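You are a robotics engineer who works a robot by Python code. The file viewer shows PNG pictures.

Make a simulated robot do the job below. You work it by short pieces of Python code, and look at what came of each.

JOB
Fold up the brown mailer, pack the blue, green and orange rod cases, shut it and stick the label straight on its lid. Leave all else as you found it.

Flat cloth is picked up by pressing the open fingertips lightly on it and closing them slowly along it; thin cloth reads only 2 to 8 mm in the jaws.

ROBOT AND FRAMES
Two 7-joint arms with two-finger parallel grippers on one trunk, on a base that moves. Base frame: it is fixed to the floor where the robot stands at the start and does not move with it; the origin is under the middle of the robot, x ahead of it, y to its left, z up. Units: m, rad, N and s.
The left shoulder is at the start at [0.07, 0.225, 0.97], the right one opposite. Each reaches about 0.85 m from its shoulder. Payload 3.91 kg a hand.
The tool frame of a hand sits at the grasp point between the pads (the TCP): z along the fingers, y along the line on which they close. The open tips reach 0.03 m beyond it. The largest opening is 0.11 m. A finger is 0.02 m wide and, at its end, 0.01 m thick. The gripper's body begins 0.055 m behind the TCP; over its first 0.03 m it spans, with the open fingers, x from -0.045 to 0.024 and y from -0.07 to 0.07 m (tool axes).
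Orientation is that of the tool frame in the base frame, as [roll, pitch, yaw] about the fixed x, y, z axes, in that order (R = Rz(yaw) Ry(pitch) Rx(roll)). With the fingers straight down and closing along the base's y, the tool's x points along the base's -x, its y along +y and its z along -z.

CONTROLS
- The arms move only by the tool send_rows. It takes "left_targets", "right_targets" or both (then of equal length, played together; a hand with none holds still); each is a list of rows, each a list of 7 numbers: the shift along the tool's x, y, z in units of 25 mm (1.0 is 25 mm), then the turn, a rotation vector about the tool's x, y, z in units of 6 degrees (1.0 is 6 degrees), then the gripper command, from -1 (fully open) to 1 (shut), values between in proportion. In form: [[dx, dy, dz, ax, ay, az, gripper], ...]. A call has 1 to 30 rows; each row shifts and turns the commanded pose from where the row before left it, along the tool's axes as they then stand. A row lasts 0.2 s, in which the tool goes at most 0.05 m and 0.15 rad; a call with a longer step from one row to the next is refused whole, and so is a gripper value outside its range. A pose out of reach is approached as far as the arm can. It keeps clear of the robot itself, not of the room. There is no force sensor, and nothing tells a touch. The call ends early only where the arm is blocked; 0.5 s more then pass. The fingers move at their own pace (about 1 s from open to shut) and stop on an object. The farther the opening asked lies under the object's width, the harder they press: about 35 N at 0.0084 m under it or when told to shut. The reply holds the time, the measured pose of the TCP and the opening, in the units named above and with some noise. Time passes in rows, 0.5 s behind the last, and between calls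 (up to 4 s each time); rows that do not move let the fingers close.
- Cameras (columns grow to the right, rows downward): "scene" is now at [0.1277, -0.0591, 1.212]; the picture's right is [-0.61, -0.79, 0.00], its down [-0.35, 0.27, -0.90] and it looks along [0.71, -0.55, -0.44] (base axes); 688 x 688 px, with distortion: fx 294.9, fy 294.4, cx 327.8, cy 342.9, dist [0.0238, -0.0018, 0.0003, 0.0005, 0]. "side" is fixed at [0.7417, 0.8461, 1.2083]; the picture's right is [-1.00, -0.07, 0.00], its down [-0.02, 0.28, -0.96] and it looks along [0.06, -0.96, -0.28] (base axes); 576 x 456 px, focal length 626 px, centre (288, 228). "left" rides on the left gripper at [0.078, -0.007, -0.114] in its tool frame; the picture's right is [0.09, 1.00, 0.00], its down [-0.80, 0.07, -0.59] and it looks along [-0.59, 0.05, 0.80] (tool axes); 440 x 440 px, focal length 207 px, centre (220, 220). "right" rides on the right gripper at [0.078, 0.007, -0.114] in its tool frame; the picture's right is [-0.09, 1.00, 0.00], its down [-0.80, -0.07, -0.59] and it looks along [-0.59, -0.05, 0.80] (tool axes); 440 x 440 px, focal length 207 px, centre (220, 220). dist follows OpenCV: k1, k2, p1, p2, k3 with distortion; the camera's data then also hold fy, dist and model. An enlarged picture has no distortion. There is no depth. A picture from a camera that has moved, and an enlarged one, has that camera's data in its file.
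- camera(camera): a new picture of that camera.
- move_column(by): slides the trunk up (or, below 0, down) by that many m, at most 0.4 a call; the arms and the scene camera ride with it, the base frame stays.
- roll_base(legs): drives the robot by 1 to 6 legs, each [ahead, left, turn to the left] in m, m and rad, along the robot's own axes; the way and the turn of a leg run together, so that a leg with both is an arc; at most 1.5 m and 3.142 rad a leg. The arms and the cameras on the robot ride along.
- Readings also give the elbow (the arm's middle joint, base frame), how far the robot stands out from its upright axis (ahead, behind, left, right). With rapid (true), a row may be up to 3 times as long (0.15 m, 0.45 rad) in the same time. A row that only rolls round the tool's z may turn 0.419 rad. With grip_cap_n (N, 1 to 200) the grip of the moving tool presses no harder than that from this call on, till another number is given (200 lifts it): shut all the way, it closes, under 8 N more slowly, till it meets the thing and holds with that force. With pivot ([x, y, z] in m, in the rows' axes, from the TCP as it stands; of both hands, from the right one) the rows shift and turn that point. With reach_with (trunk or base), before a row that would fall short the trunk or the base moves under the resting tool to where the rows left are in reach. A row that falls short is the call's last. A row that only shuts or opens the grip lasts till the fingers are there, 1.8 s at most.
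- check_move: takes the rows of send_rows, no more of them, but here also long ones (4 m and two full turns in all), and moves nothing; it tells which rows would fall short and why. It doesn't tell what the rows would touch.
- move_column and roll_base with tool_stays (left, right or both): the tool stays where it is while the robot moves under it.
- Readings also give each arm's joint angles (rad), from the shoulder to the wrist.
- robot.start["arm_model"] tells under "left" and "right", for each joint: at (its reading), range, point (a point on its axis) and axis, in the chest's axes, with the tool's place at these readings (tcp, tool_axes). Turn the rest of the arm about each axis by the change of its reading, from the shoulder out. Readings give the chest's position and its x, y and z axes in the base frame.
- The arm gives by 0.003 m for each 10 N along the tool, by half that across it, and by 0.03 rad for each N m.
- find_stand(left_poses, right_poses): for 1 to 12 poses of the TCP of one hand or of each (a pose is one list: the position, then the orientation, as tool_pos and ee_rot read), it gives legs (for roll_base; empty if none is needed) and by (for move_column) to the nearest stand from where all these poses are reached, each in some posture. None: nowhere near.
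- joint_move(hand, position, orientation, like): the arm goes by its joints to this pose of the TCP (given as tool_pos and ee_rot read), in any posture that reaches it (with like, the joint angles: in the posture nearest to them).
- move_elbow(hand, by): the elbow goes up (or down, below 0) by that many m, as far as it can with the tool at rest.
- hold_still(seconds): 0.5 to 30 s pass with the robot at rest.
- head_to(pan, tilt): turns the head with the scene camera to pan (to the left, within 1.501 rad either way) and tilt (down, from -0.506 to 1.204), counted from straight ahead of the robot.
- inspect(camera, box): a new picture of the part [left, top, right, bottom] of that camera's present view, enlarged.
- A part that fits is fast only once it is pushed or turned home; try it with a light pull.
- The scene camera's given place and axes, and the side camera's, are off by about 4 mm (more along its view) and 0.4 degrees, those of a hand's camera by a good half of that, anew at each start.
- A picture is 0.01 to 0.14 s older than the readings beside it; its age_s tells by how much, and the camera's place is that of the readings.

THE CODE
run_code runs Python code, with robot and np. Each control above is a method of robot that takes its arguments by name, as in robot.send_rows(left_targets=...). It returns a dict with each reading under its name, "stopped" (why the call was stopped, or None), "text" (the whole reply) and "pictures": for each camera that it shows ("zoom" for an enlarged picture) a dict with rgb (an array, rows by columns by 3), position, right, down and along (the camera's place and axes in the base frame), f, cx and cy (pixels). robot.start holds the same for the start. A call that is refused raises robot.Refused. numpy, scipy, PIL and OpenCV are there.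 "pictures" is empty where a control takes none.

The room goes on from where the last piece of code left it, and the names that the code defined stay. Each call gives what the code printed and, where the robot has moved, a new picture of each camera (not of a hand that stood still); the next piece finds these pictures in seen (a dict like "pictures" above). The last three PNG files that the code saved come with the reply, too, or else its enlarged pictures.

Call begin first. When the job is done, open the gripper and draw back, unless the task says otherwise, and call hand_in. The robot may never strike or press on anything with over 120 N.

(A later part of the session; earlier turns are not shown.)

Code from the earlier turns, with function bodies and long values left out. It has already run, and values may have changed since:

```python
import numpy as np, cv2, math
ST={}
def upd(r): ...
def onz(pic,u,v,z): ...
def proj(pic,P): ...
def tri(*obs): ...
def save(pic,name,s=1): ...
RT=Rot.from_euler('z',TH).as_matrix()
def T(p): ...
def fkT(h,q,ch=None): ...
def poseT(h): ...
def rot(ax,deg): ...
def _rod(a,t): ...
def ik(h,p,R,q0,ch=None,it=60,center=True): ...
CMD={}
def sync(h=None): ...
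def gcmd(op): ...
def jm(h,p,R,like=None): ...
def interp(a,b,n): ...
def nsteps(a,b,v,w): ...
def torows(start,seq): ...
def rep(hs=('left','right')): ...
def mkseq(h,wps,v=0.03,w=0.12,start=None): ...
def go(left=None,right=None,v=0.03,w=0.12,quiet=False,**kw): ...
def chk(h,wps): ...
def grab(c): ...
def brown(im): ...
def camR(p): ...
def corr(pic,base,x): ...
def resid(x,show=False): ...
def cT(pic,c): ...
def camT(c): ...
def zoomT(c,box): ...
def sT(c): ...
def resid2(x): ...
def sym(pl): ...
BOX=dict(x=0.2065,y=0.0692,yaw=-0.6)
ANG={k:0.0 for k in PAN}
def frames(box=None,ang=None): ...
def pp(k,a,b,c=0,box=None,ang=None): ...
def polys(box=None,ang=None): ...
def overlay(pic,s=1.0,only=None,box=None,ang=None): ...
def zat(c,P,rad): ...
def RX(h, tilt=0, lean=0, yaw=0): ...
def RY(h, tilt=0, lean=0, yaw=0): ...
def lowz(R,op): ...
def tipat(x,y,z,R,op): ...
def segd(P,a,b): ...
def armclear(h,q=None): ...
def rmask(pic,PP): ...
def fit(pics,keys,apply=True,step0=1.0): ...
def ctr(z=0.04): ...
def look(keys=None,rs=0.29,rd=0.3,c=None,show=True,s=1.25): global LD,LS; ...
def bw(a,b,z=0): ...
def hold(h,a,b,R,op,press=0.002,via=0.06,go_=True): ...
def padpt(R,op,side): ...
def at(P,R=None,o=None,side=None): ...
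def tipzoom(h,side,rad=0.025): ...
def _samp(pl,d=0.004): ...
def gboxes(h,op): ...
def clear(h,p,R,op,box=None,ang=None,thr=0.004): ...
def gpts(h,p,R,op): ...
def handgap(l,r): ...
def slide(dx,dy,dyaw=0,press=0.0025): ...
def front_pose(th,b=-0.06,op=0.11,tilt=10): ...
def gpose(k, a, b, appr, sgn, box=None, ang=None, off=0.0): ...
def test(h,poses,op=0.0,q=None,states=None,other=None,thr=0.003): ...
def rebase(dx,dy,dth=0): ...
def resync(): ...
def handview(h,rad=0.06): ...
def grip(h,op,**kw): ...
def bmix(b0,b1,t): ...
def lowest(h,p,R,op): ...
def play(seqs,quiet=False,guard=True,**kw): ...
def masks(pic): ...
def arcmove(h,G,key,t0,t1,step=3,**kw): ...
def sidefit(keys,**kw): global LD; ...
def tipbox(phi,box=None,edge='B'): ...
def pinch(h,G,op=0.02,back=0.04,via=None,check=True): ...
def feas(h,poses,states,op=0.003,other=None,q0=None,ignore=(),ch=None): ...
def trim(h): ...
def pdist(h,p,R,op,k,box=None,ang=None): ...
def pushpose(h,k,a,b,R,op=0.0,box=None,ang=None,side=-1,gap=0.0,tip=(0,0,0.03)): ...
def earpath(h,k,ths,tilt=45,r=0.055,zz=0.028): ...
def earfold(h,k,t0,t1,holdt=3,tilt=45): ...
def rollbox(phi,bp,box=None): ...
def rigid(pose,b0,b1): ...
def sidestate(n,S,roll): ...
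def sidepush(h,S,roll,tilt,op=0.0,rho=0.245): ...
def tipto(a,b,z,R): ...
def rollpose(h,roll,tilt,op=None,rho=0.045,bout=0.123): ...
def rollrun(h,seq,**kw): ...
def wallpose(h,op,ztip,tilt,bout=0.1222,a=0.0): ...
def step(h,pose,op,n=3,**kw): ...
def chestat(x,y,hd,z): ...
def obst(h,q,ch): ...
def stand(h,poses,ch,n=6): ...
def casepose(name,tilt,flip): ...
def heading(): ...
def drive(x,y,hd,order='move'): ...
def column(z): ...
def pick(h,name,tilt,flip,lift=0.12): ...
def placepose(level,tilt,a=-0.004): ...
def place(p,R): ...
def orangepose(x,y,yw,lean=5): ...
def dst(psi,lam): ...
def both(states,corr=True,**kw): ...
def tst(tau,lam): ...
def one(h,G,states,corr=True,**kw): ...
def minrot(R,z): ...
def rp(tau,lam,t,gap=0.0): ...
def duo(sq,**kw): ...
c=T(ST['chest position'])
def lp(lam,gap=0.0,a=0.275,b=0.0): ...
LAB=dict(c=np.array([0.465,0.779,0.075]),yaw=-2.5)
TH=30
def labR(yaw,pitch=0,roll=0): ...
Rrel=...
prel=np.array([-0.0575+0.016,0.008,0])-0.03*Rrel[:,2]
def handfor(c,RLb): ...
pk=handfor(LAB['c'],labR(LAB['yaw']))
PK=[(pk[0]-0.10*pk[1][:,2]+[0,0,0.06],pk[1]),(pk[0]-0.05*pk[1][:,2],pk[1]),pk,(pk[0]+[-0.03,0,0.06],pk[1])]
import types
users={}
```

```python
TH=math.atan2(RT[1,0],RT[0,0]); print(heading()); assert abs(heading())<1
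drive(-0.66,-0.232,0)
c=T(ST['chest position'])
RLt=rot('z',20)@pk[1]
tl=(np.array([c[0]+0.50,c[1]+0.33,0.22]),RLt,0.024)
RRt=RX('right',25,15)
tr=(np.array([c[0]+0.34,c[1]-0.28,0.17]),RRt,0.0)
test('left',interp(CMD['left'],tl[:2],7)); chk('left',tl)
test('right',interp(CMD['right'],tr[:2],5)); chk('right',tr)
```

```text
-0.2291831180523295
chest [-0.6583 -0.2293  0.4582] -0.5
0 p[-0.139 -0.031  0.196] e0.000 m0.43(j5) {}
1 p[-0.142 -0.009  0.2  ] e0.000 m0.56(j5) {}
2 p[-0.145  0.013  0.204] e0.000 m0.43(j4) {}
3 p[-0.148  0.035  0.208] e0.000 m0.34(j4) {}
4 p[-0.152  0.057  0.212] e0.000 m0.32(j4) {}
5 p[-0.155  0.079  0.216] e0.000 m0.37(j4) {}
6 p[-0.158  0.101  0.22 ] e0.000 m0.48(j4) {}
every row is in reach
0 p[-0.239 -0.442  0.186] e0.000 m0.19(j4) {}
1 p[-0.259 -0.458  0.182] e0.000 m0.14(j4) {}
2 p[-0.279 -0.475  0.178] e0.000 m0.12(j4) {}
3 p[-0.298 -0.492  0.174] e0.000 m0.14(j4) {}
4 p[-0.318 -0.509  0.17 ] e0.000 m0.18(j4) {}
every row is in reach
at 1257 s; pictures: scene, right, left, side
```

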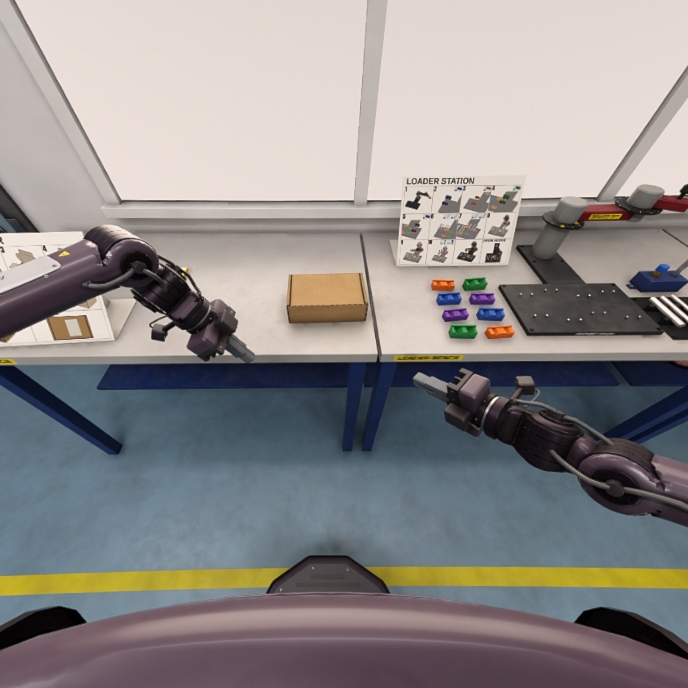

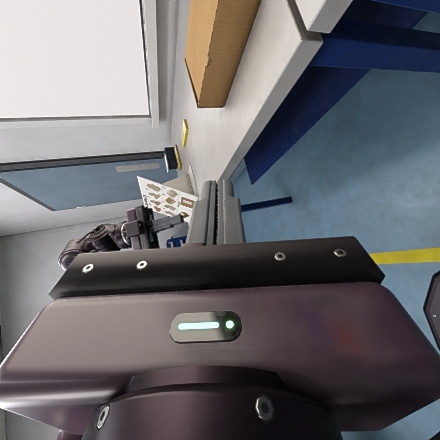

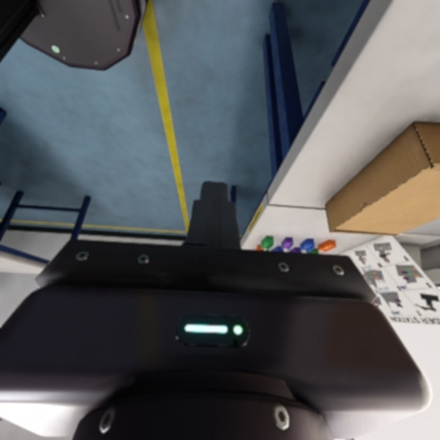

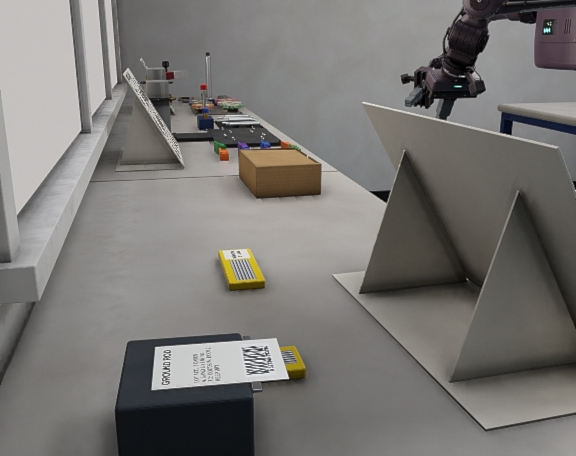

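```python
go(left=tl,right=tr,v=0.025,w=0.1)
print(np.round(ST['left_joint angles'],2),np.round(ST['right_joint angles'],2),ST['stands out'],T(ST['left_elbow']),T(ST['right_elbow']))
upd(robot.head_to(pan=1.2,tilt=0.6))
```

```text
l p [-0.1584  0.1008  0.2183] err mm [-0.1  0.1 -1.7] deg [ 0.2 -0.1 -0.3] open 0.024 jm 0.50(j5)
r p [-0.3183 -0.5099  0.1698] err mm [ 0.  -0.6 -0.2] deg [0.1 0.2 0. ] open 0.0001 jm 0.19(j4)
[ 0.91  1.48 -1.89  2.01  0.96 -0.11 -0.42] [ 1.26  1.75 -1.54  2.33 -0.9   0.11  0.49] [0.533, 0.265, 0.589, 0.59] [-0.557   0.2931  0.4306] [-0.6261 -0.7523  0.4738]
at 1263 s; pictures: scene, right, left, side
```

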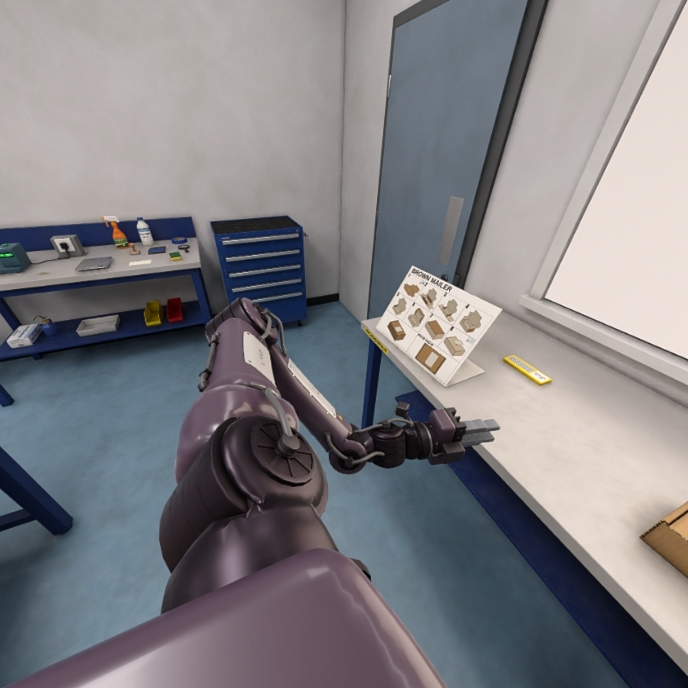

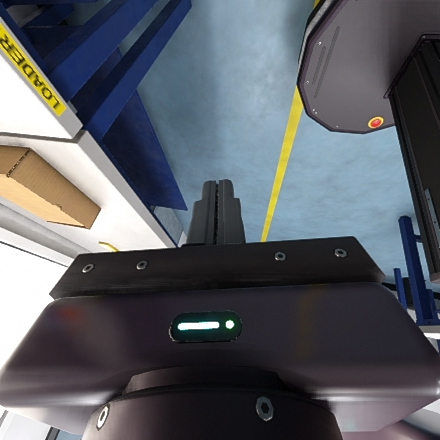

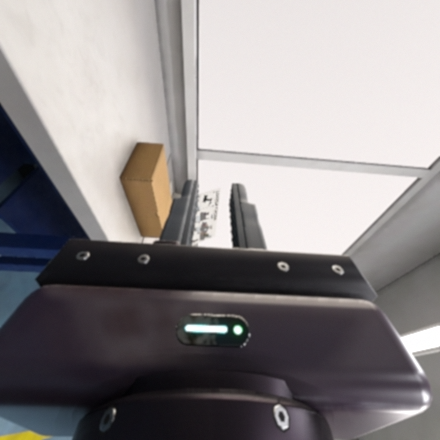

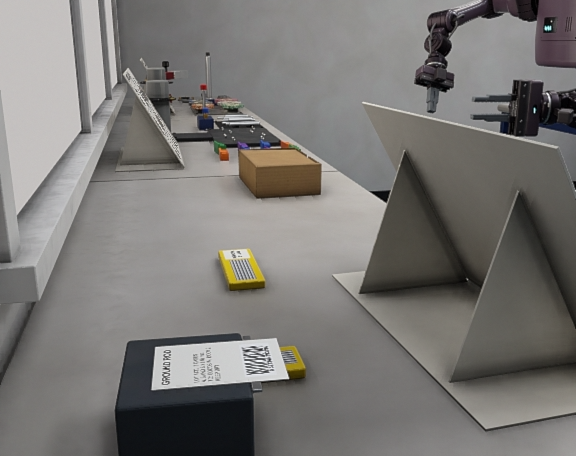

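```python
f=camT('scene'); leg=onz(f,65,528,-0.86); print('leg',leg,'cabinet',onz(f,300,325,-0.86))
assert leg[0]<-1.1
drive(-0.64,0.84,0)
upd(robot.head_to(pan=-0.3,tilt=0.7))
z=zat('scene',np.array([0.11,0.61,0.13]),0.25); save(z,'a.png',1.5); ZB=z
```

```text
leg [-1.4976  0.9578 -0.86  ] cabinet [ 0.1043  2.3489 -0.86  ]
chest [-0.6401  0.8277  0.463 ] 0.1
at 1273 s; pictures: scene, right, left, side, a.png
```

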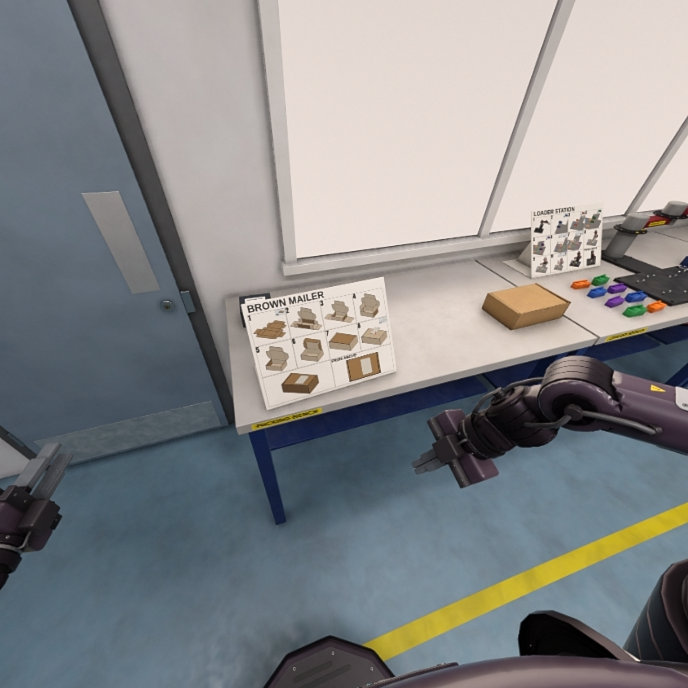

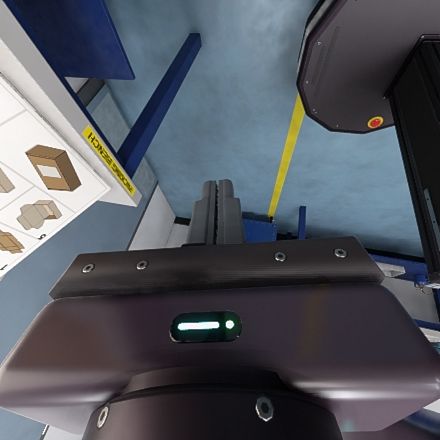

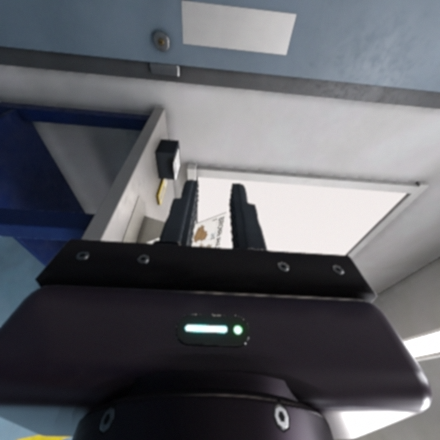

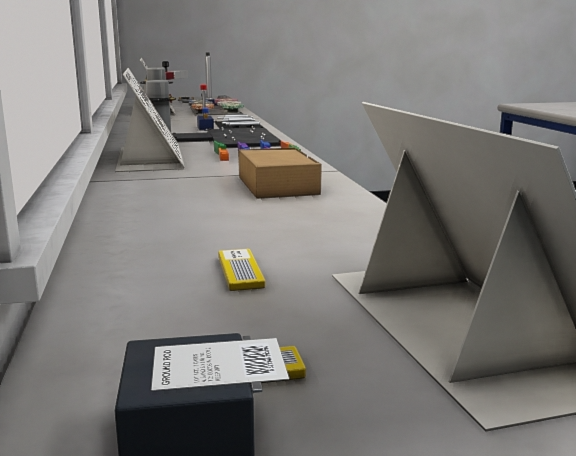

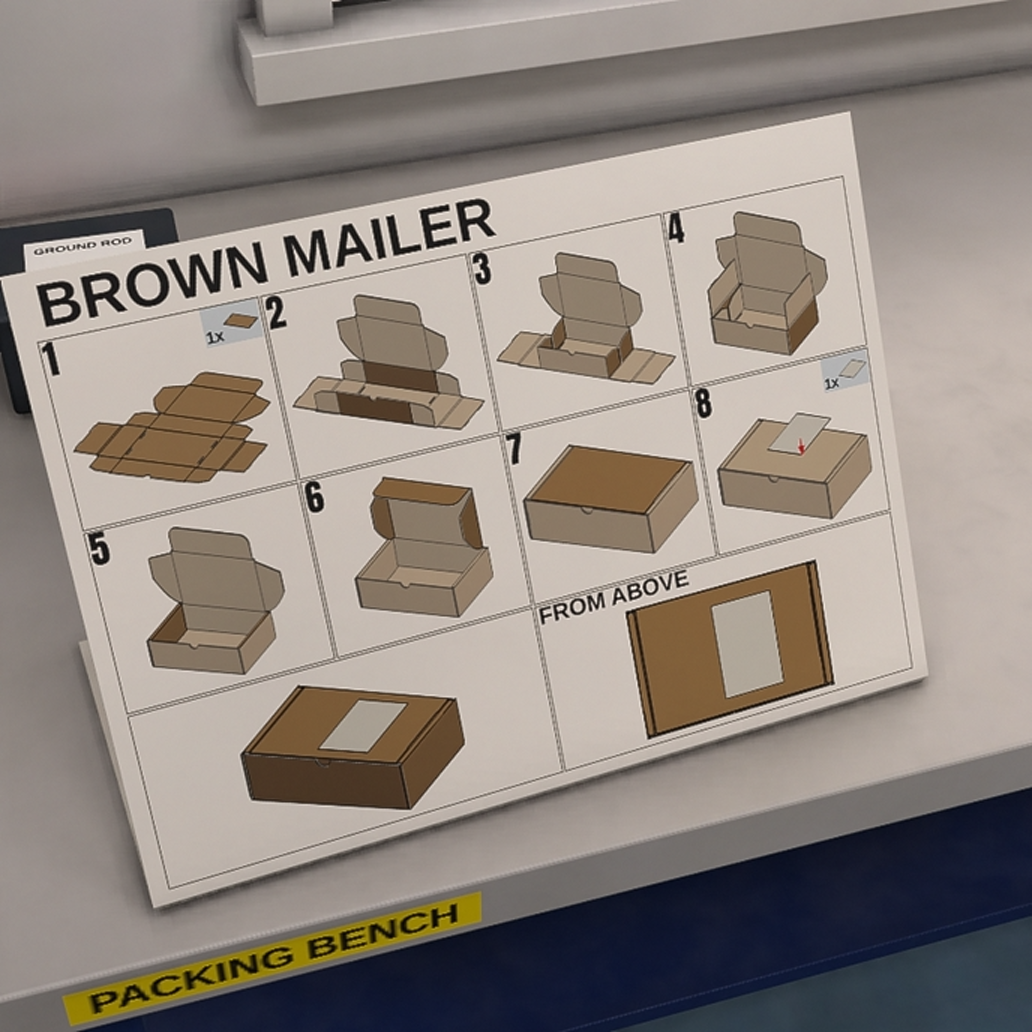

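```python
z=zoomT('scene',[338,340,392,394]); save(z,'a.png',1.5); ZA=z; print(z['rgb'].shape)
```

```text
(688, 688, 3)
at 1273 s; pictures: a.png
```

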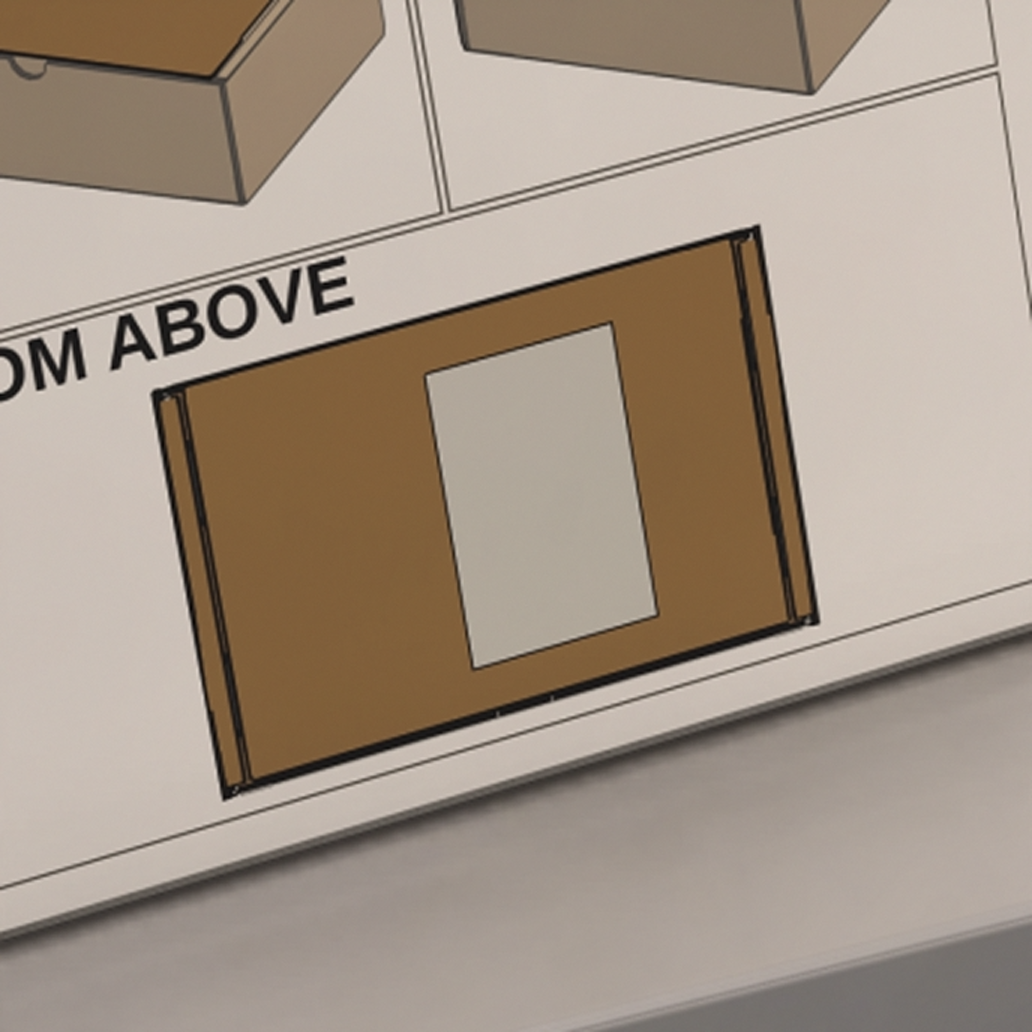

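```python
Hm=cv2.getPerspectiveTransform(np.float32([[153,392],[760,225],[819,623],[224,799]]),np.float32([[0.079,0.1225],[0.079,-0.1225],[-0.079,-0.1225],[-0.079,0.1225]]))
q4=cv2.perspectiveTransform(np.float32([[[425,375],[612,321],[659,615],[473,670]]]),Hm)[0]; print(q4.round(4),q4.mean(0))
# where the hands will be at the stand
c=T(ST['chest position'])
for h in CMD:
    rel=CMD[h][0]-c; print(h,(np.array([-0.36,0.84,0.41])+rot('z',-20)@rel).round(3))
drive(-0.64,0.84,-20)
drive(-0.37,0.84,-20)
column(0.41)
upd(robot.head_to(pan=0.3,tilt=0.6)); rep()
```

```text
[[ 0.0576  0.0181]
 [ 0.0584 -0.058 ]
 [-0.0578 -0.0586]
 [-0.058   0.0182]] [ 0.     -0.0201]
left [0.223 0.98  0.165]
right [-0.136  0.459  0.119]
chest [-0.6404  0.8368  0.4632] -19.7
chest [-0.364   0.8356  0.4641] -20.5
l p [0.2161 0.9805 0.1632] err mm [-1.6  1.  -0.4] deg [0. 0. 0.] open 0.024 jm 0.50(j5)
r p [-0.1416  0.4577  0.1183] err mm [-1.4 -0.5  0.5] deg [0. 0. 0.] open 0.0001 jm 0.18(j4)
at 1285 s; pictures: scene, right, left, side
```

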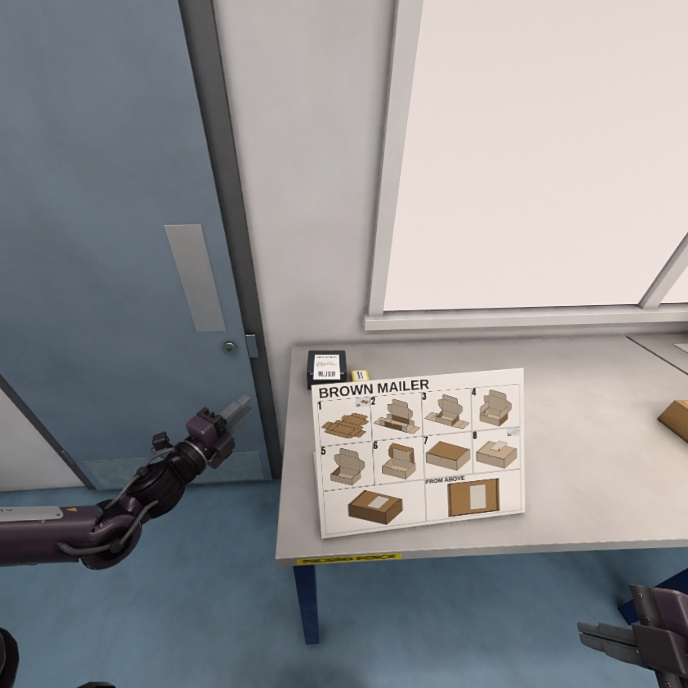

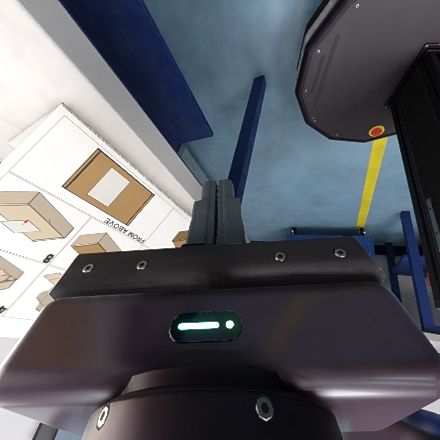

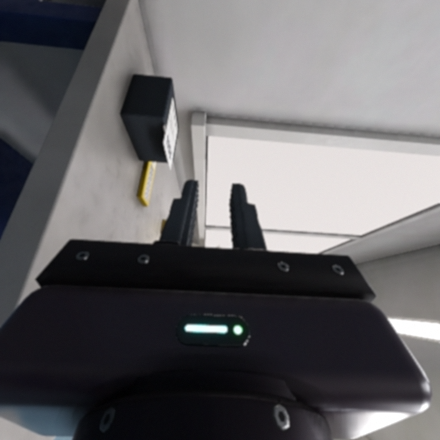

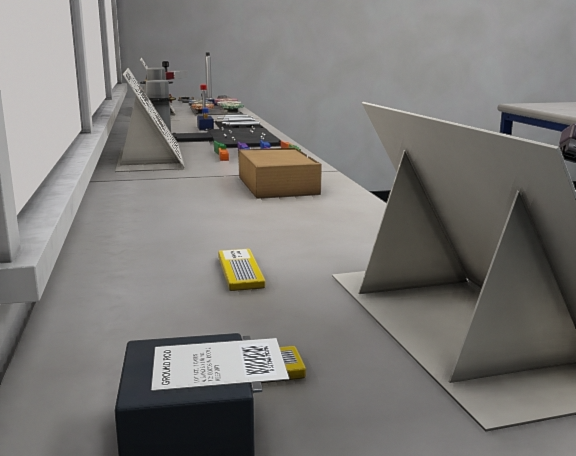

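```python
LW,LL=0.0765,0.116
def labcorners(c,RLb): return np.array([[su*LL/2,sv*LW/2,0] for su,sv in((1,1),(1,-1),(-1,-1),(-1,1))])@RLb.T+c
def drawlab(pic,C,s=1.0,col=(255,0,0)):
    im=cv2.resize(pic['rgb'],None,fx=s,fy=s,interpolation=cv2.INTER_CUBIC).copy()
    cv2.polylines(im,[((proj(pic,C)*s-0.5)*16).astype(np.int32)],True,col,1,cv2.LINE_AA,4); return im
def quad(pic,seed,thr=None):
    g=cv2.cvtColor(pic['rgb'],cv2.COLOR_RGB2GRAY); g=cv2.GaussianBlur(g,(0,0),1.0)
    m=(g>thr).astype(np.uint8); cs,_=cv2.findContours(m,cv2.RETR_EXTERNAL,cv2.CHAIN_APPROX_NONE)
    cs=[c for c in cs if cv2.pointPolygonTest(c,(float(seed[0]),float(seed[1])),False)>=0]; c=cs[0]
    hull=cv2.convexHull(c)
    for e in np.linspace(0.005,0.1,30):
        a=cv2.approxPolyDP(hull,e*cv2.arcLength(hull,True),True)
        if len(a)==4: break
    return a[:,0,:].astype(float)+0.5
C0=labcorners(LAB['c'],labR(LAB['yaw']))
Z1=zat('scene',LAB['c'],0.09); Z2=zat('side',LAB['c'],0.10); Z3=zat('left',LAB['c'],0.09)
save(np.hstack([drawlab(Z1,C0,800/688),drawlab(Z3,C0,800/440)]),'a.png'); save(drawlab(Z2,C0,2),'b.png')
```

```text
at 1285 s; pictures: a.png, b.png
```

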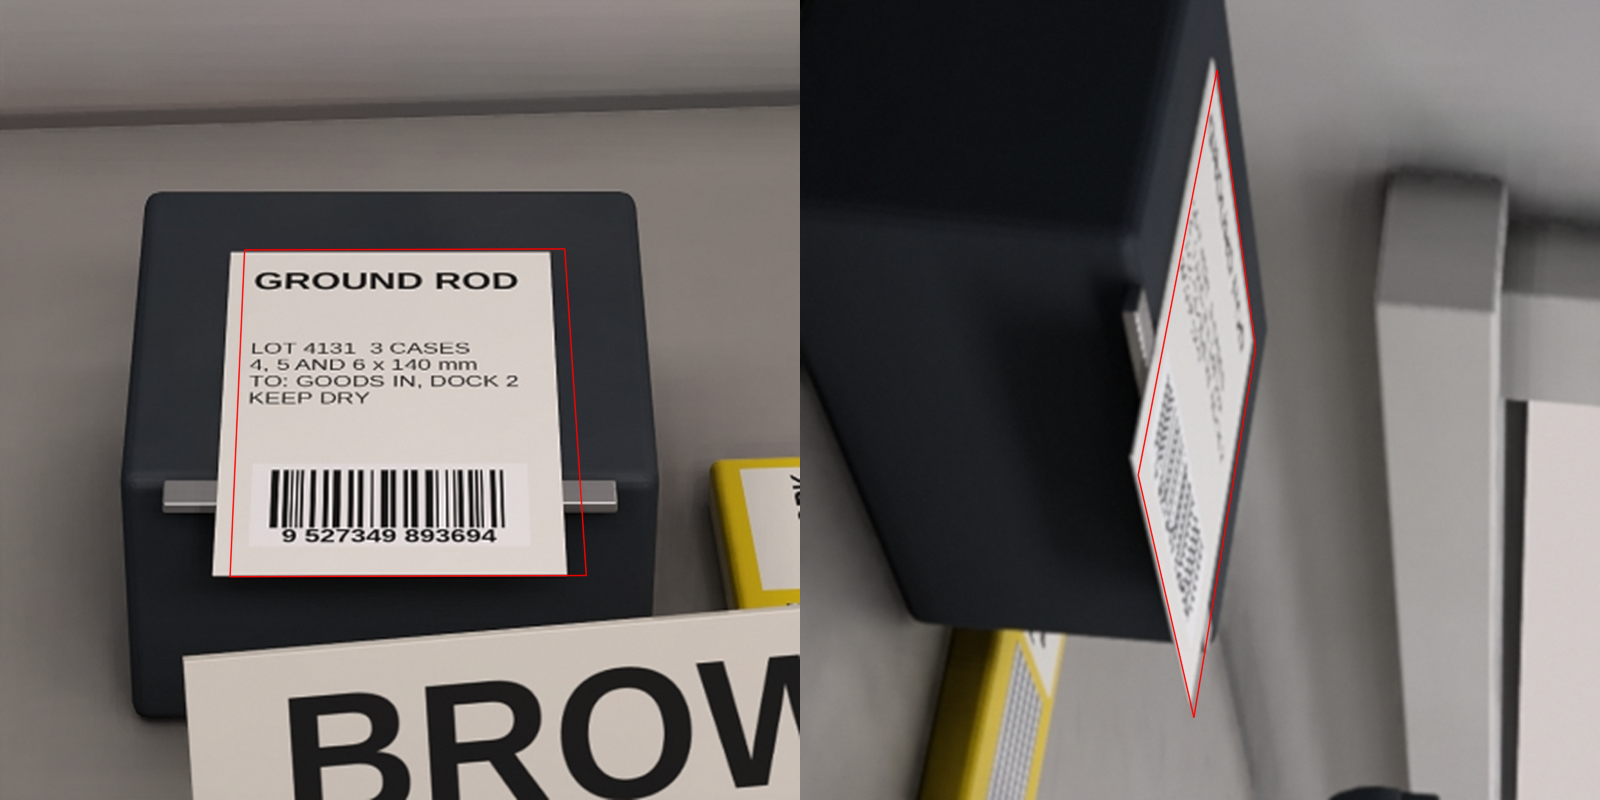

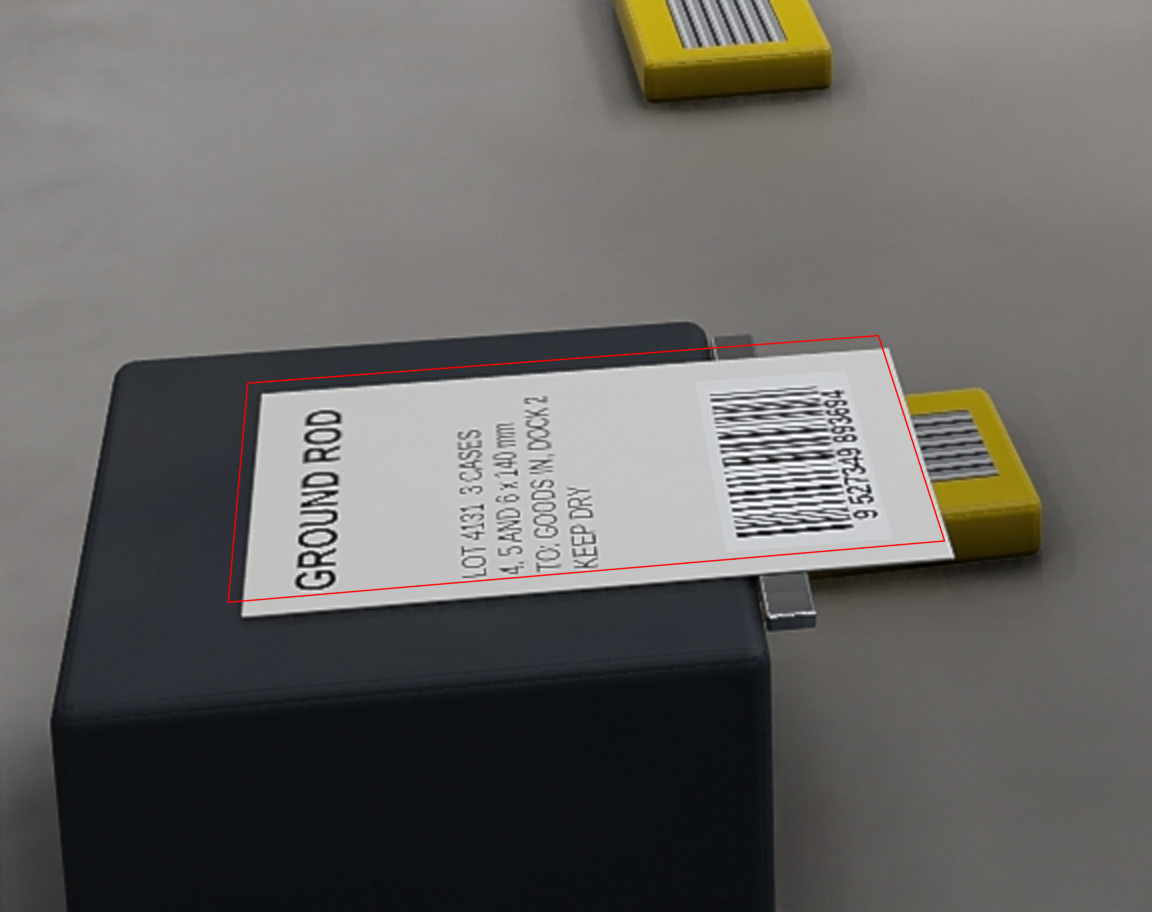

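```python
s1=np.array([(231,252),(549,252),(567,575),(213,576)])*688/800; s2=np.array([(242,617),(261,393),(890,348),(954,558)])/2; s3=np.array([(413,58),(455,325),(394,705),(330,457)])*440/800
Cs=[]
for i in range(4):
    P_,e=tri((Z1,*s1[i]),(Z2,*s2[i]),(Z3,*s3[i])); Cs.append(P_); print(P_.round(4),e)
Cs=np.array(Cs); d=(Cs[0]+Cs[1]-Cs[2]-Cs[3])/2
LAB=dict(c=Cs.mean(0),yaw=math.degrees(math.atan2(d[1],d[0]))); print(LAB,np.linalg.norm(d),np.linalg.norm(Cs[0]-Cs[1]))
pk=handfor(LAB['c'],labR(LAB['yaw']))
w1=(pk[0]-0.12*pk[1][:,2]+[0,0,0.05],pk[1],0.024); w2=(pk[0]-0.07*pk[1][:,2]+[0,0,0.012],pk[1])
q=np.array(ST['left_joint angles'])
for p_,R_ in interp(CMD['left'],w1[:2],3)+[w2,pk]:
    q,e,m,_=ik('left',p_,R_,q); print(p_.round(3),round(e,4),round(m,2),obst('left',q,None),lowest('left',p_,R_,0.024))
chk('left',[w1,w2,pk])
```

```text
[0.5232 0.8184 0.0748] [0.0007, 0.0007, 0.0004]
[0.5204 0.7436 0.0753] [0.0017, 0.0013, 0.0024]
[0.4049 0.7481 0.0754] [0.0007, 0.0009, 0.0007]
[0.4088 0.8239 0.0744] [0.0008, 0.0007, 0.0005]
{'c': array([0.4643, 0.7835, 0.075 ]), 'yaw': -2.4889103154425873} 0.11505080559510358 0.07481882116574973
[0.244 0.944 0.151] 0.0 0.59 (0.1, 0.551) 0.0887521664594143
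[0.27  0.909 0.138] 0.0 0.69 (0.085, 0.525) 0.07586306013525722
[0.297 0.874 0.125] 0.0 0.82 (0.074, 0.499) 0.06297395892866833
[0.339 0.847 0.087] 0.0 0.98 (0.092, 0.456) 0.024973958928668327
[0.398 0.809 0.075] 0.0 0.96 (0.097, 0.397) 0.01297395892866833
every row is in reach
at 1285 s; pictures: scene, side
```

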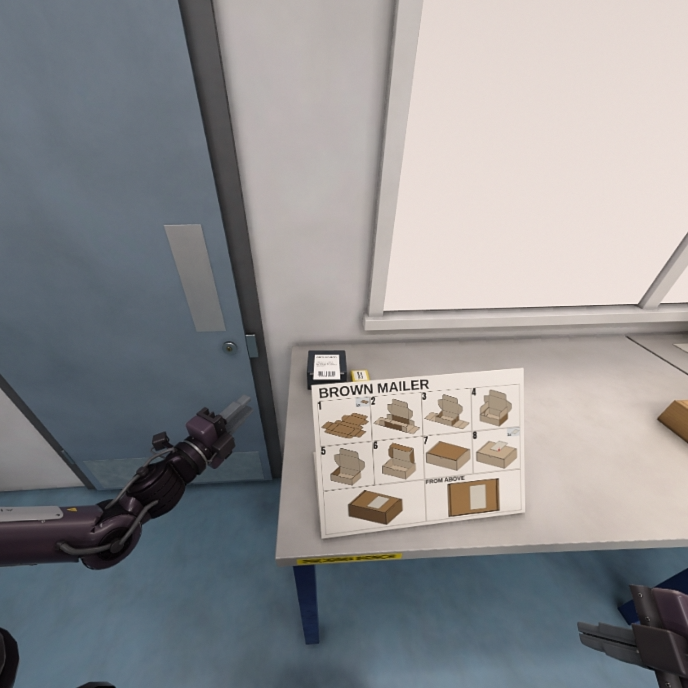

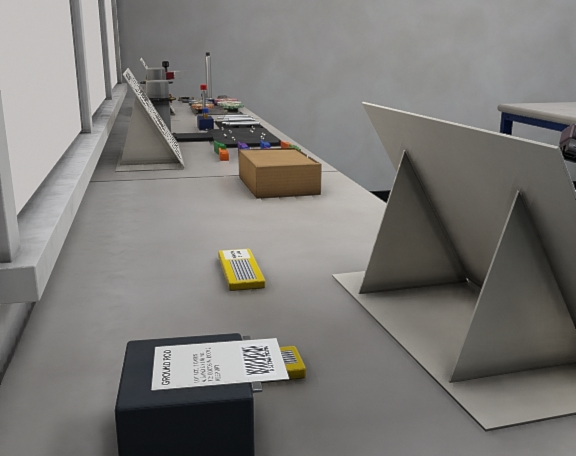

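```python
LL,LW=0.115,0.075
go(left=[w1,w2],v=0.018); trim('left'); rep(['left'])
print(np.round(ST['left_joint angles'],2),obst('left',ST['left_joint angles'],None))
C0=labcorners(LAB['c'],labR(LAB['yaw']))
Z3=zat('left',LAB['c']+[-0.04,0,0],0.07); Z2=zat('side',LAB['c']+[-0.1,0.02,0],0.17)
save(np.hstack([drawlab(Z3,C0,800/440),np.vstack([drawlab(Z2,C0,1.5),np.zeros((800-684,864,3),np.uint8)])]),'a.png')
```

```text
l p [0.34   0.8464 0.0859] err mm [ 1.1 -0.6 -1.1] deg [0.1 0.  0.1] open 0.024 jm 0.67(j5)
l p [0.339  0.8474 0.088 ] err mm [0.2 0.4 1. ] deg [0.1 0.  0.1] open 0.024 jm 0.68(j5)
[ 0.82  0.89 -1.61  1.4   0.78 -0.18 -0.35] (0.09, 0.459)
at 1289 s; pictures: scene, left, side, a.png
```

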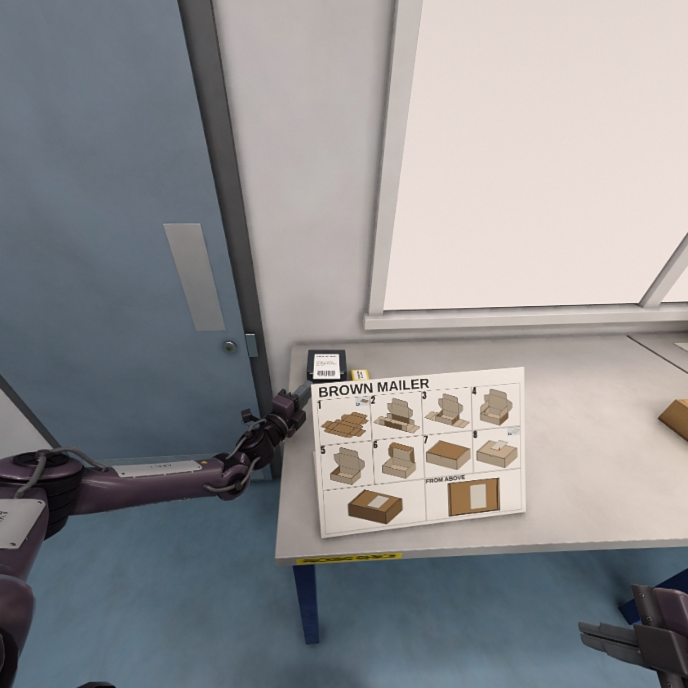

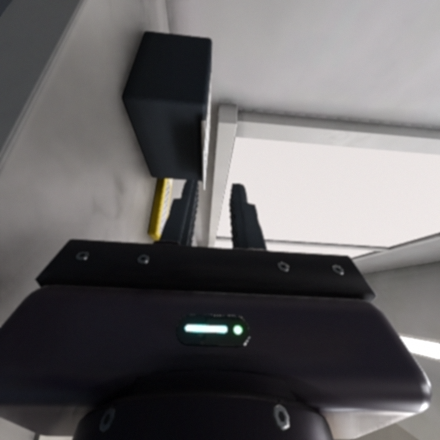

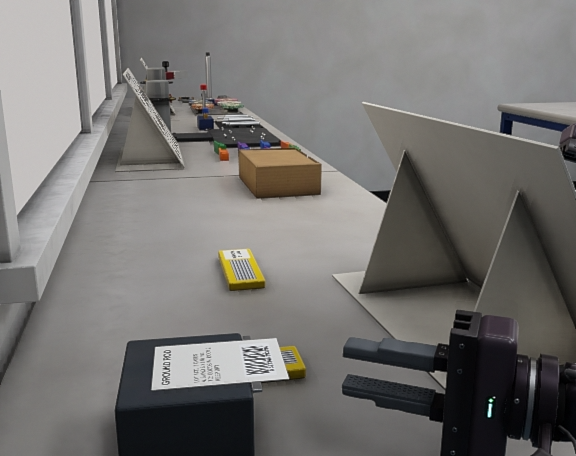

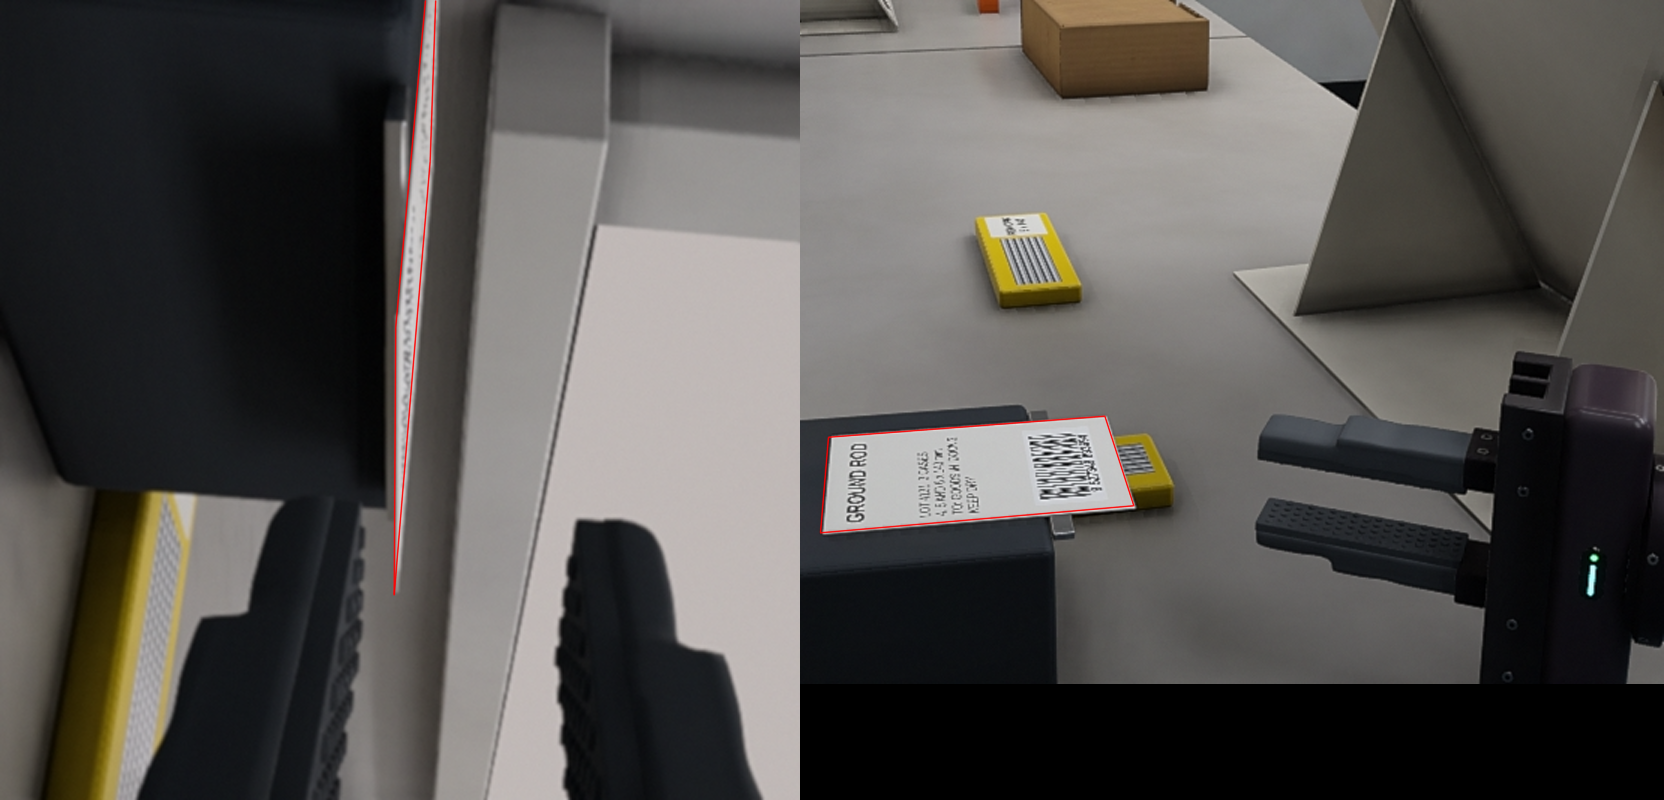

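```python
up_=np.array([0,0,0.0005])
go(left=[(pk[0]-0.045*pk[1][:,2]+up_,pk[1],0.014),(pk[0]-0.005*pk[1][:,2]+up_,pk[1])],v=0.008)
def labviews(C,rad=0.035):
    global Z3,Z2
    p,R=poseT('left'); tip=p+0.025*R[:,2]
    Z3=zat('left',tip,rad); Z2=zat('side',tip+[0.02,0,0],0.07)
    save(np.hstack([drawlab(Z3,C,800/440),np.vstack([drawlab(Z2,C,1.5),np.zeros((800-684,864,3),np.uint8)])]),'a.png')
labviews(C0); print(poseT('left')[0]-pk[0])
```

```text
l p [0.3923 0.8129 0.0748] err mm [-1.3  0.8 -0.7] deg [-0.1  0.2  0. ] open 0.0182 jm 0.78(j5)
[-0.0055  0.0035 -0.0002]
at 1292 s; pictures: scene, left, side, a.png
```

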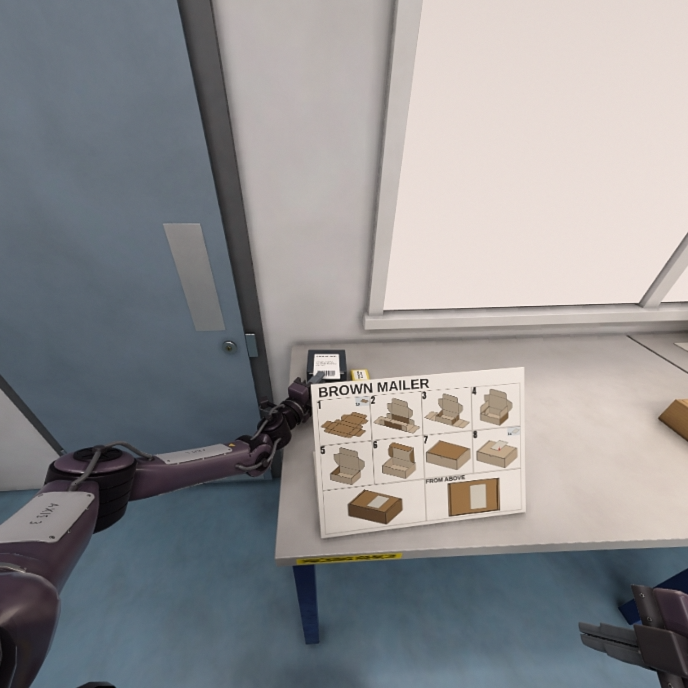

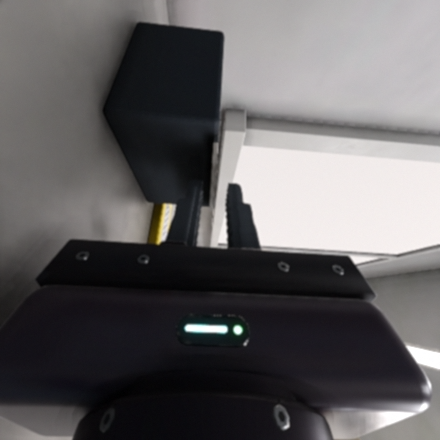

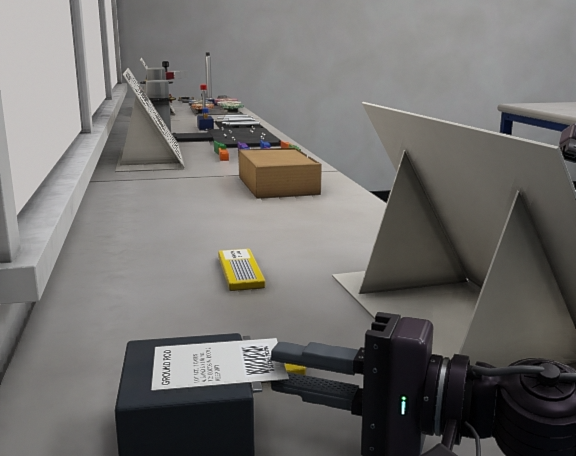

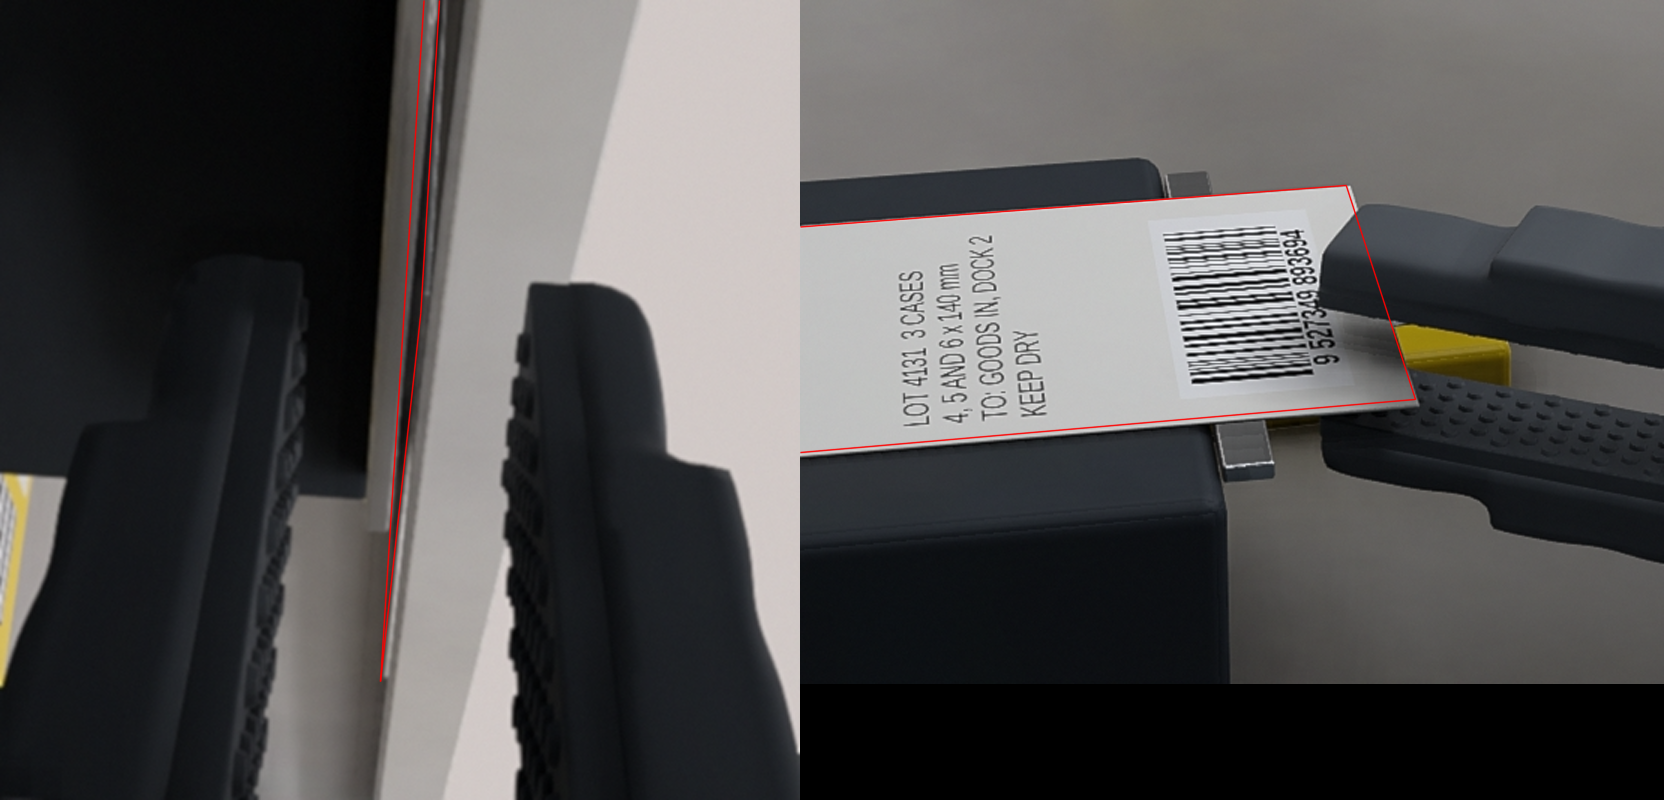

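```python
go(left=(CMD['left'][0]+0.007*pk[1][:,2]+[0,0,0.0008],pk[1]),v=0.003)
grip('left',0.0,grip_cap_n=20)
upd(robot.hold_still(seconds=0.8)); rep(['left'])
labviews(C0); print(poseT('left')[0]-pk[0])
```

```text
l p [0.3989 0.8083 0.0757] err mm [-0.6 -0.1 -0.6] deg [-0.2  0.1  0. ] open 0.0141 jm 0.79(j5)
l p [0.3989 0.8078 0.0758] err mm [-0.7 -0.6 -0.5] deg [-0.1  0.3  0.1] open 0.0006 jm 0.79(j5)
l p [0.3989 0.808  0.0755] err mm [-0.6 -0.4 -0.8] deg [-0.1  0.3  0.2] open 0.0006 jm 0.79(j5)
[ 0.0011 -0.0015  0.0005]
at 1295 s; pictures: scene, left, side, a.png
```

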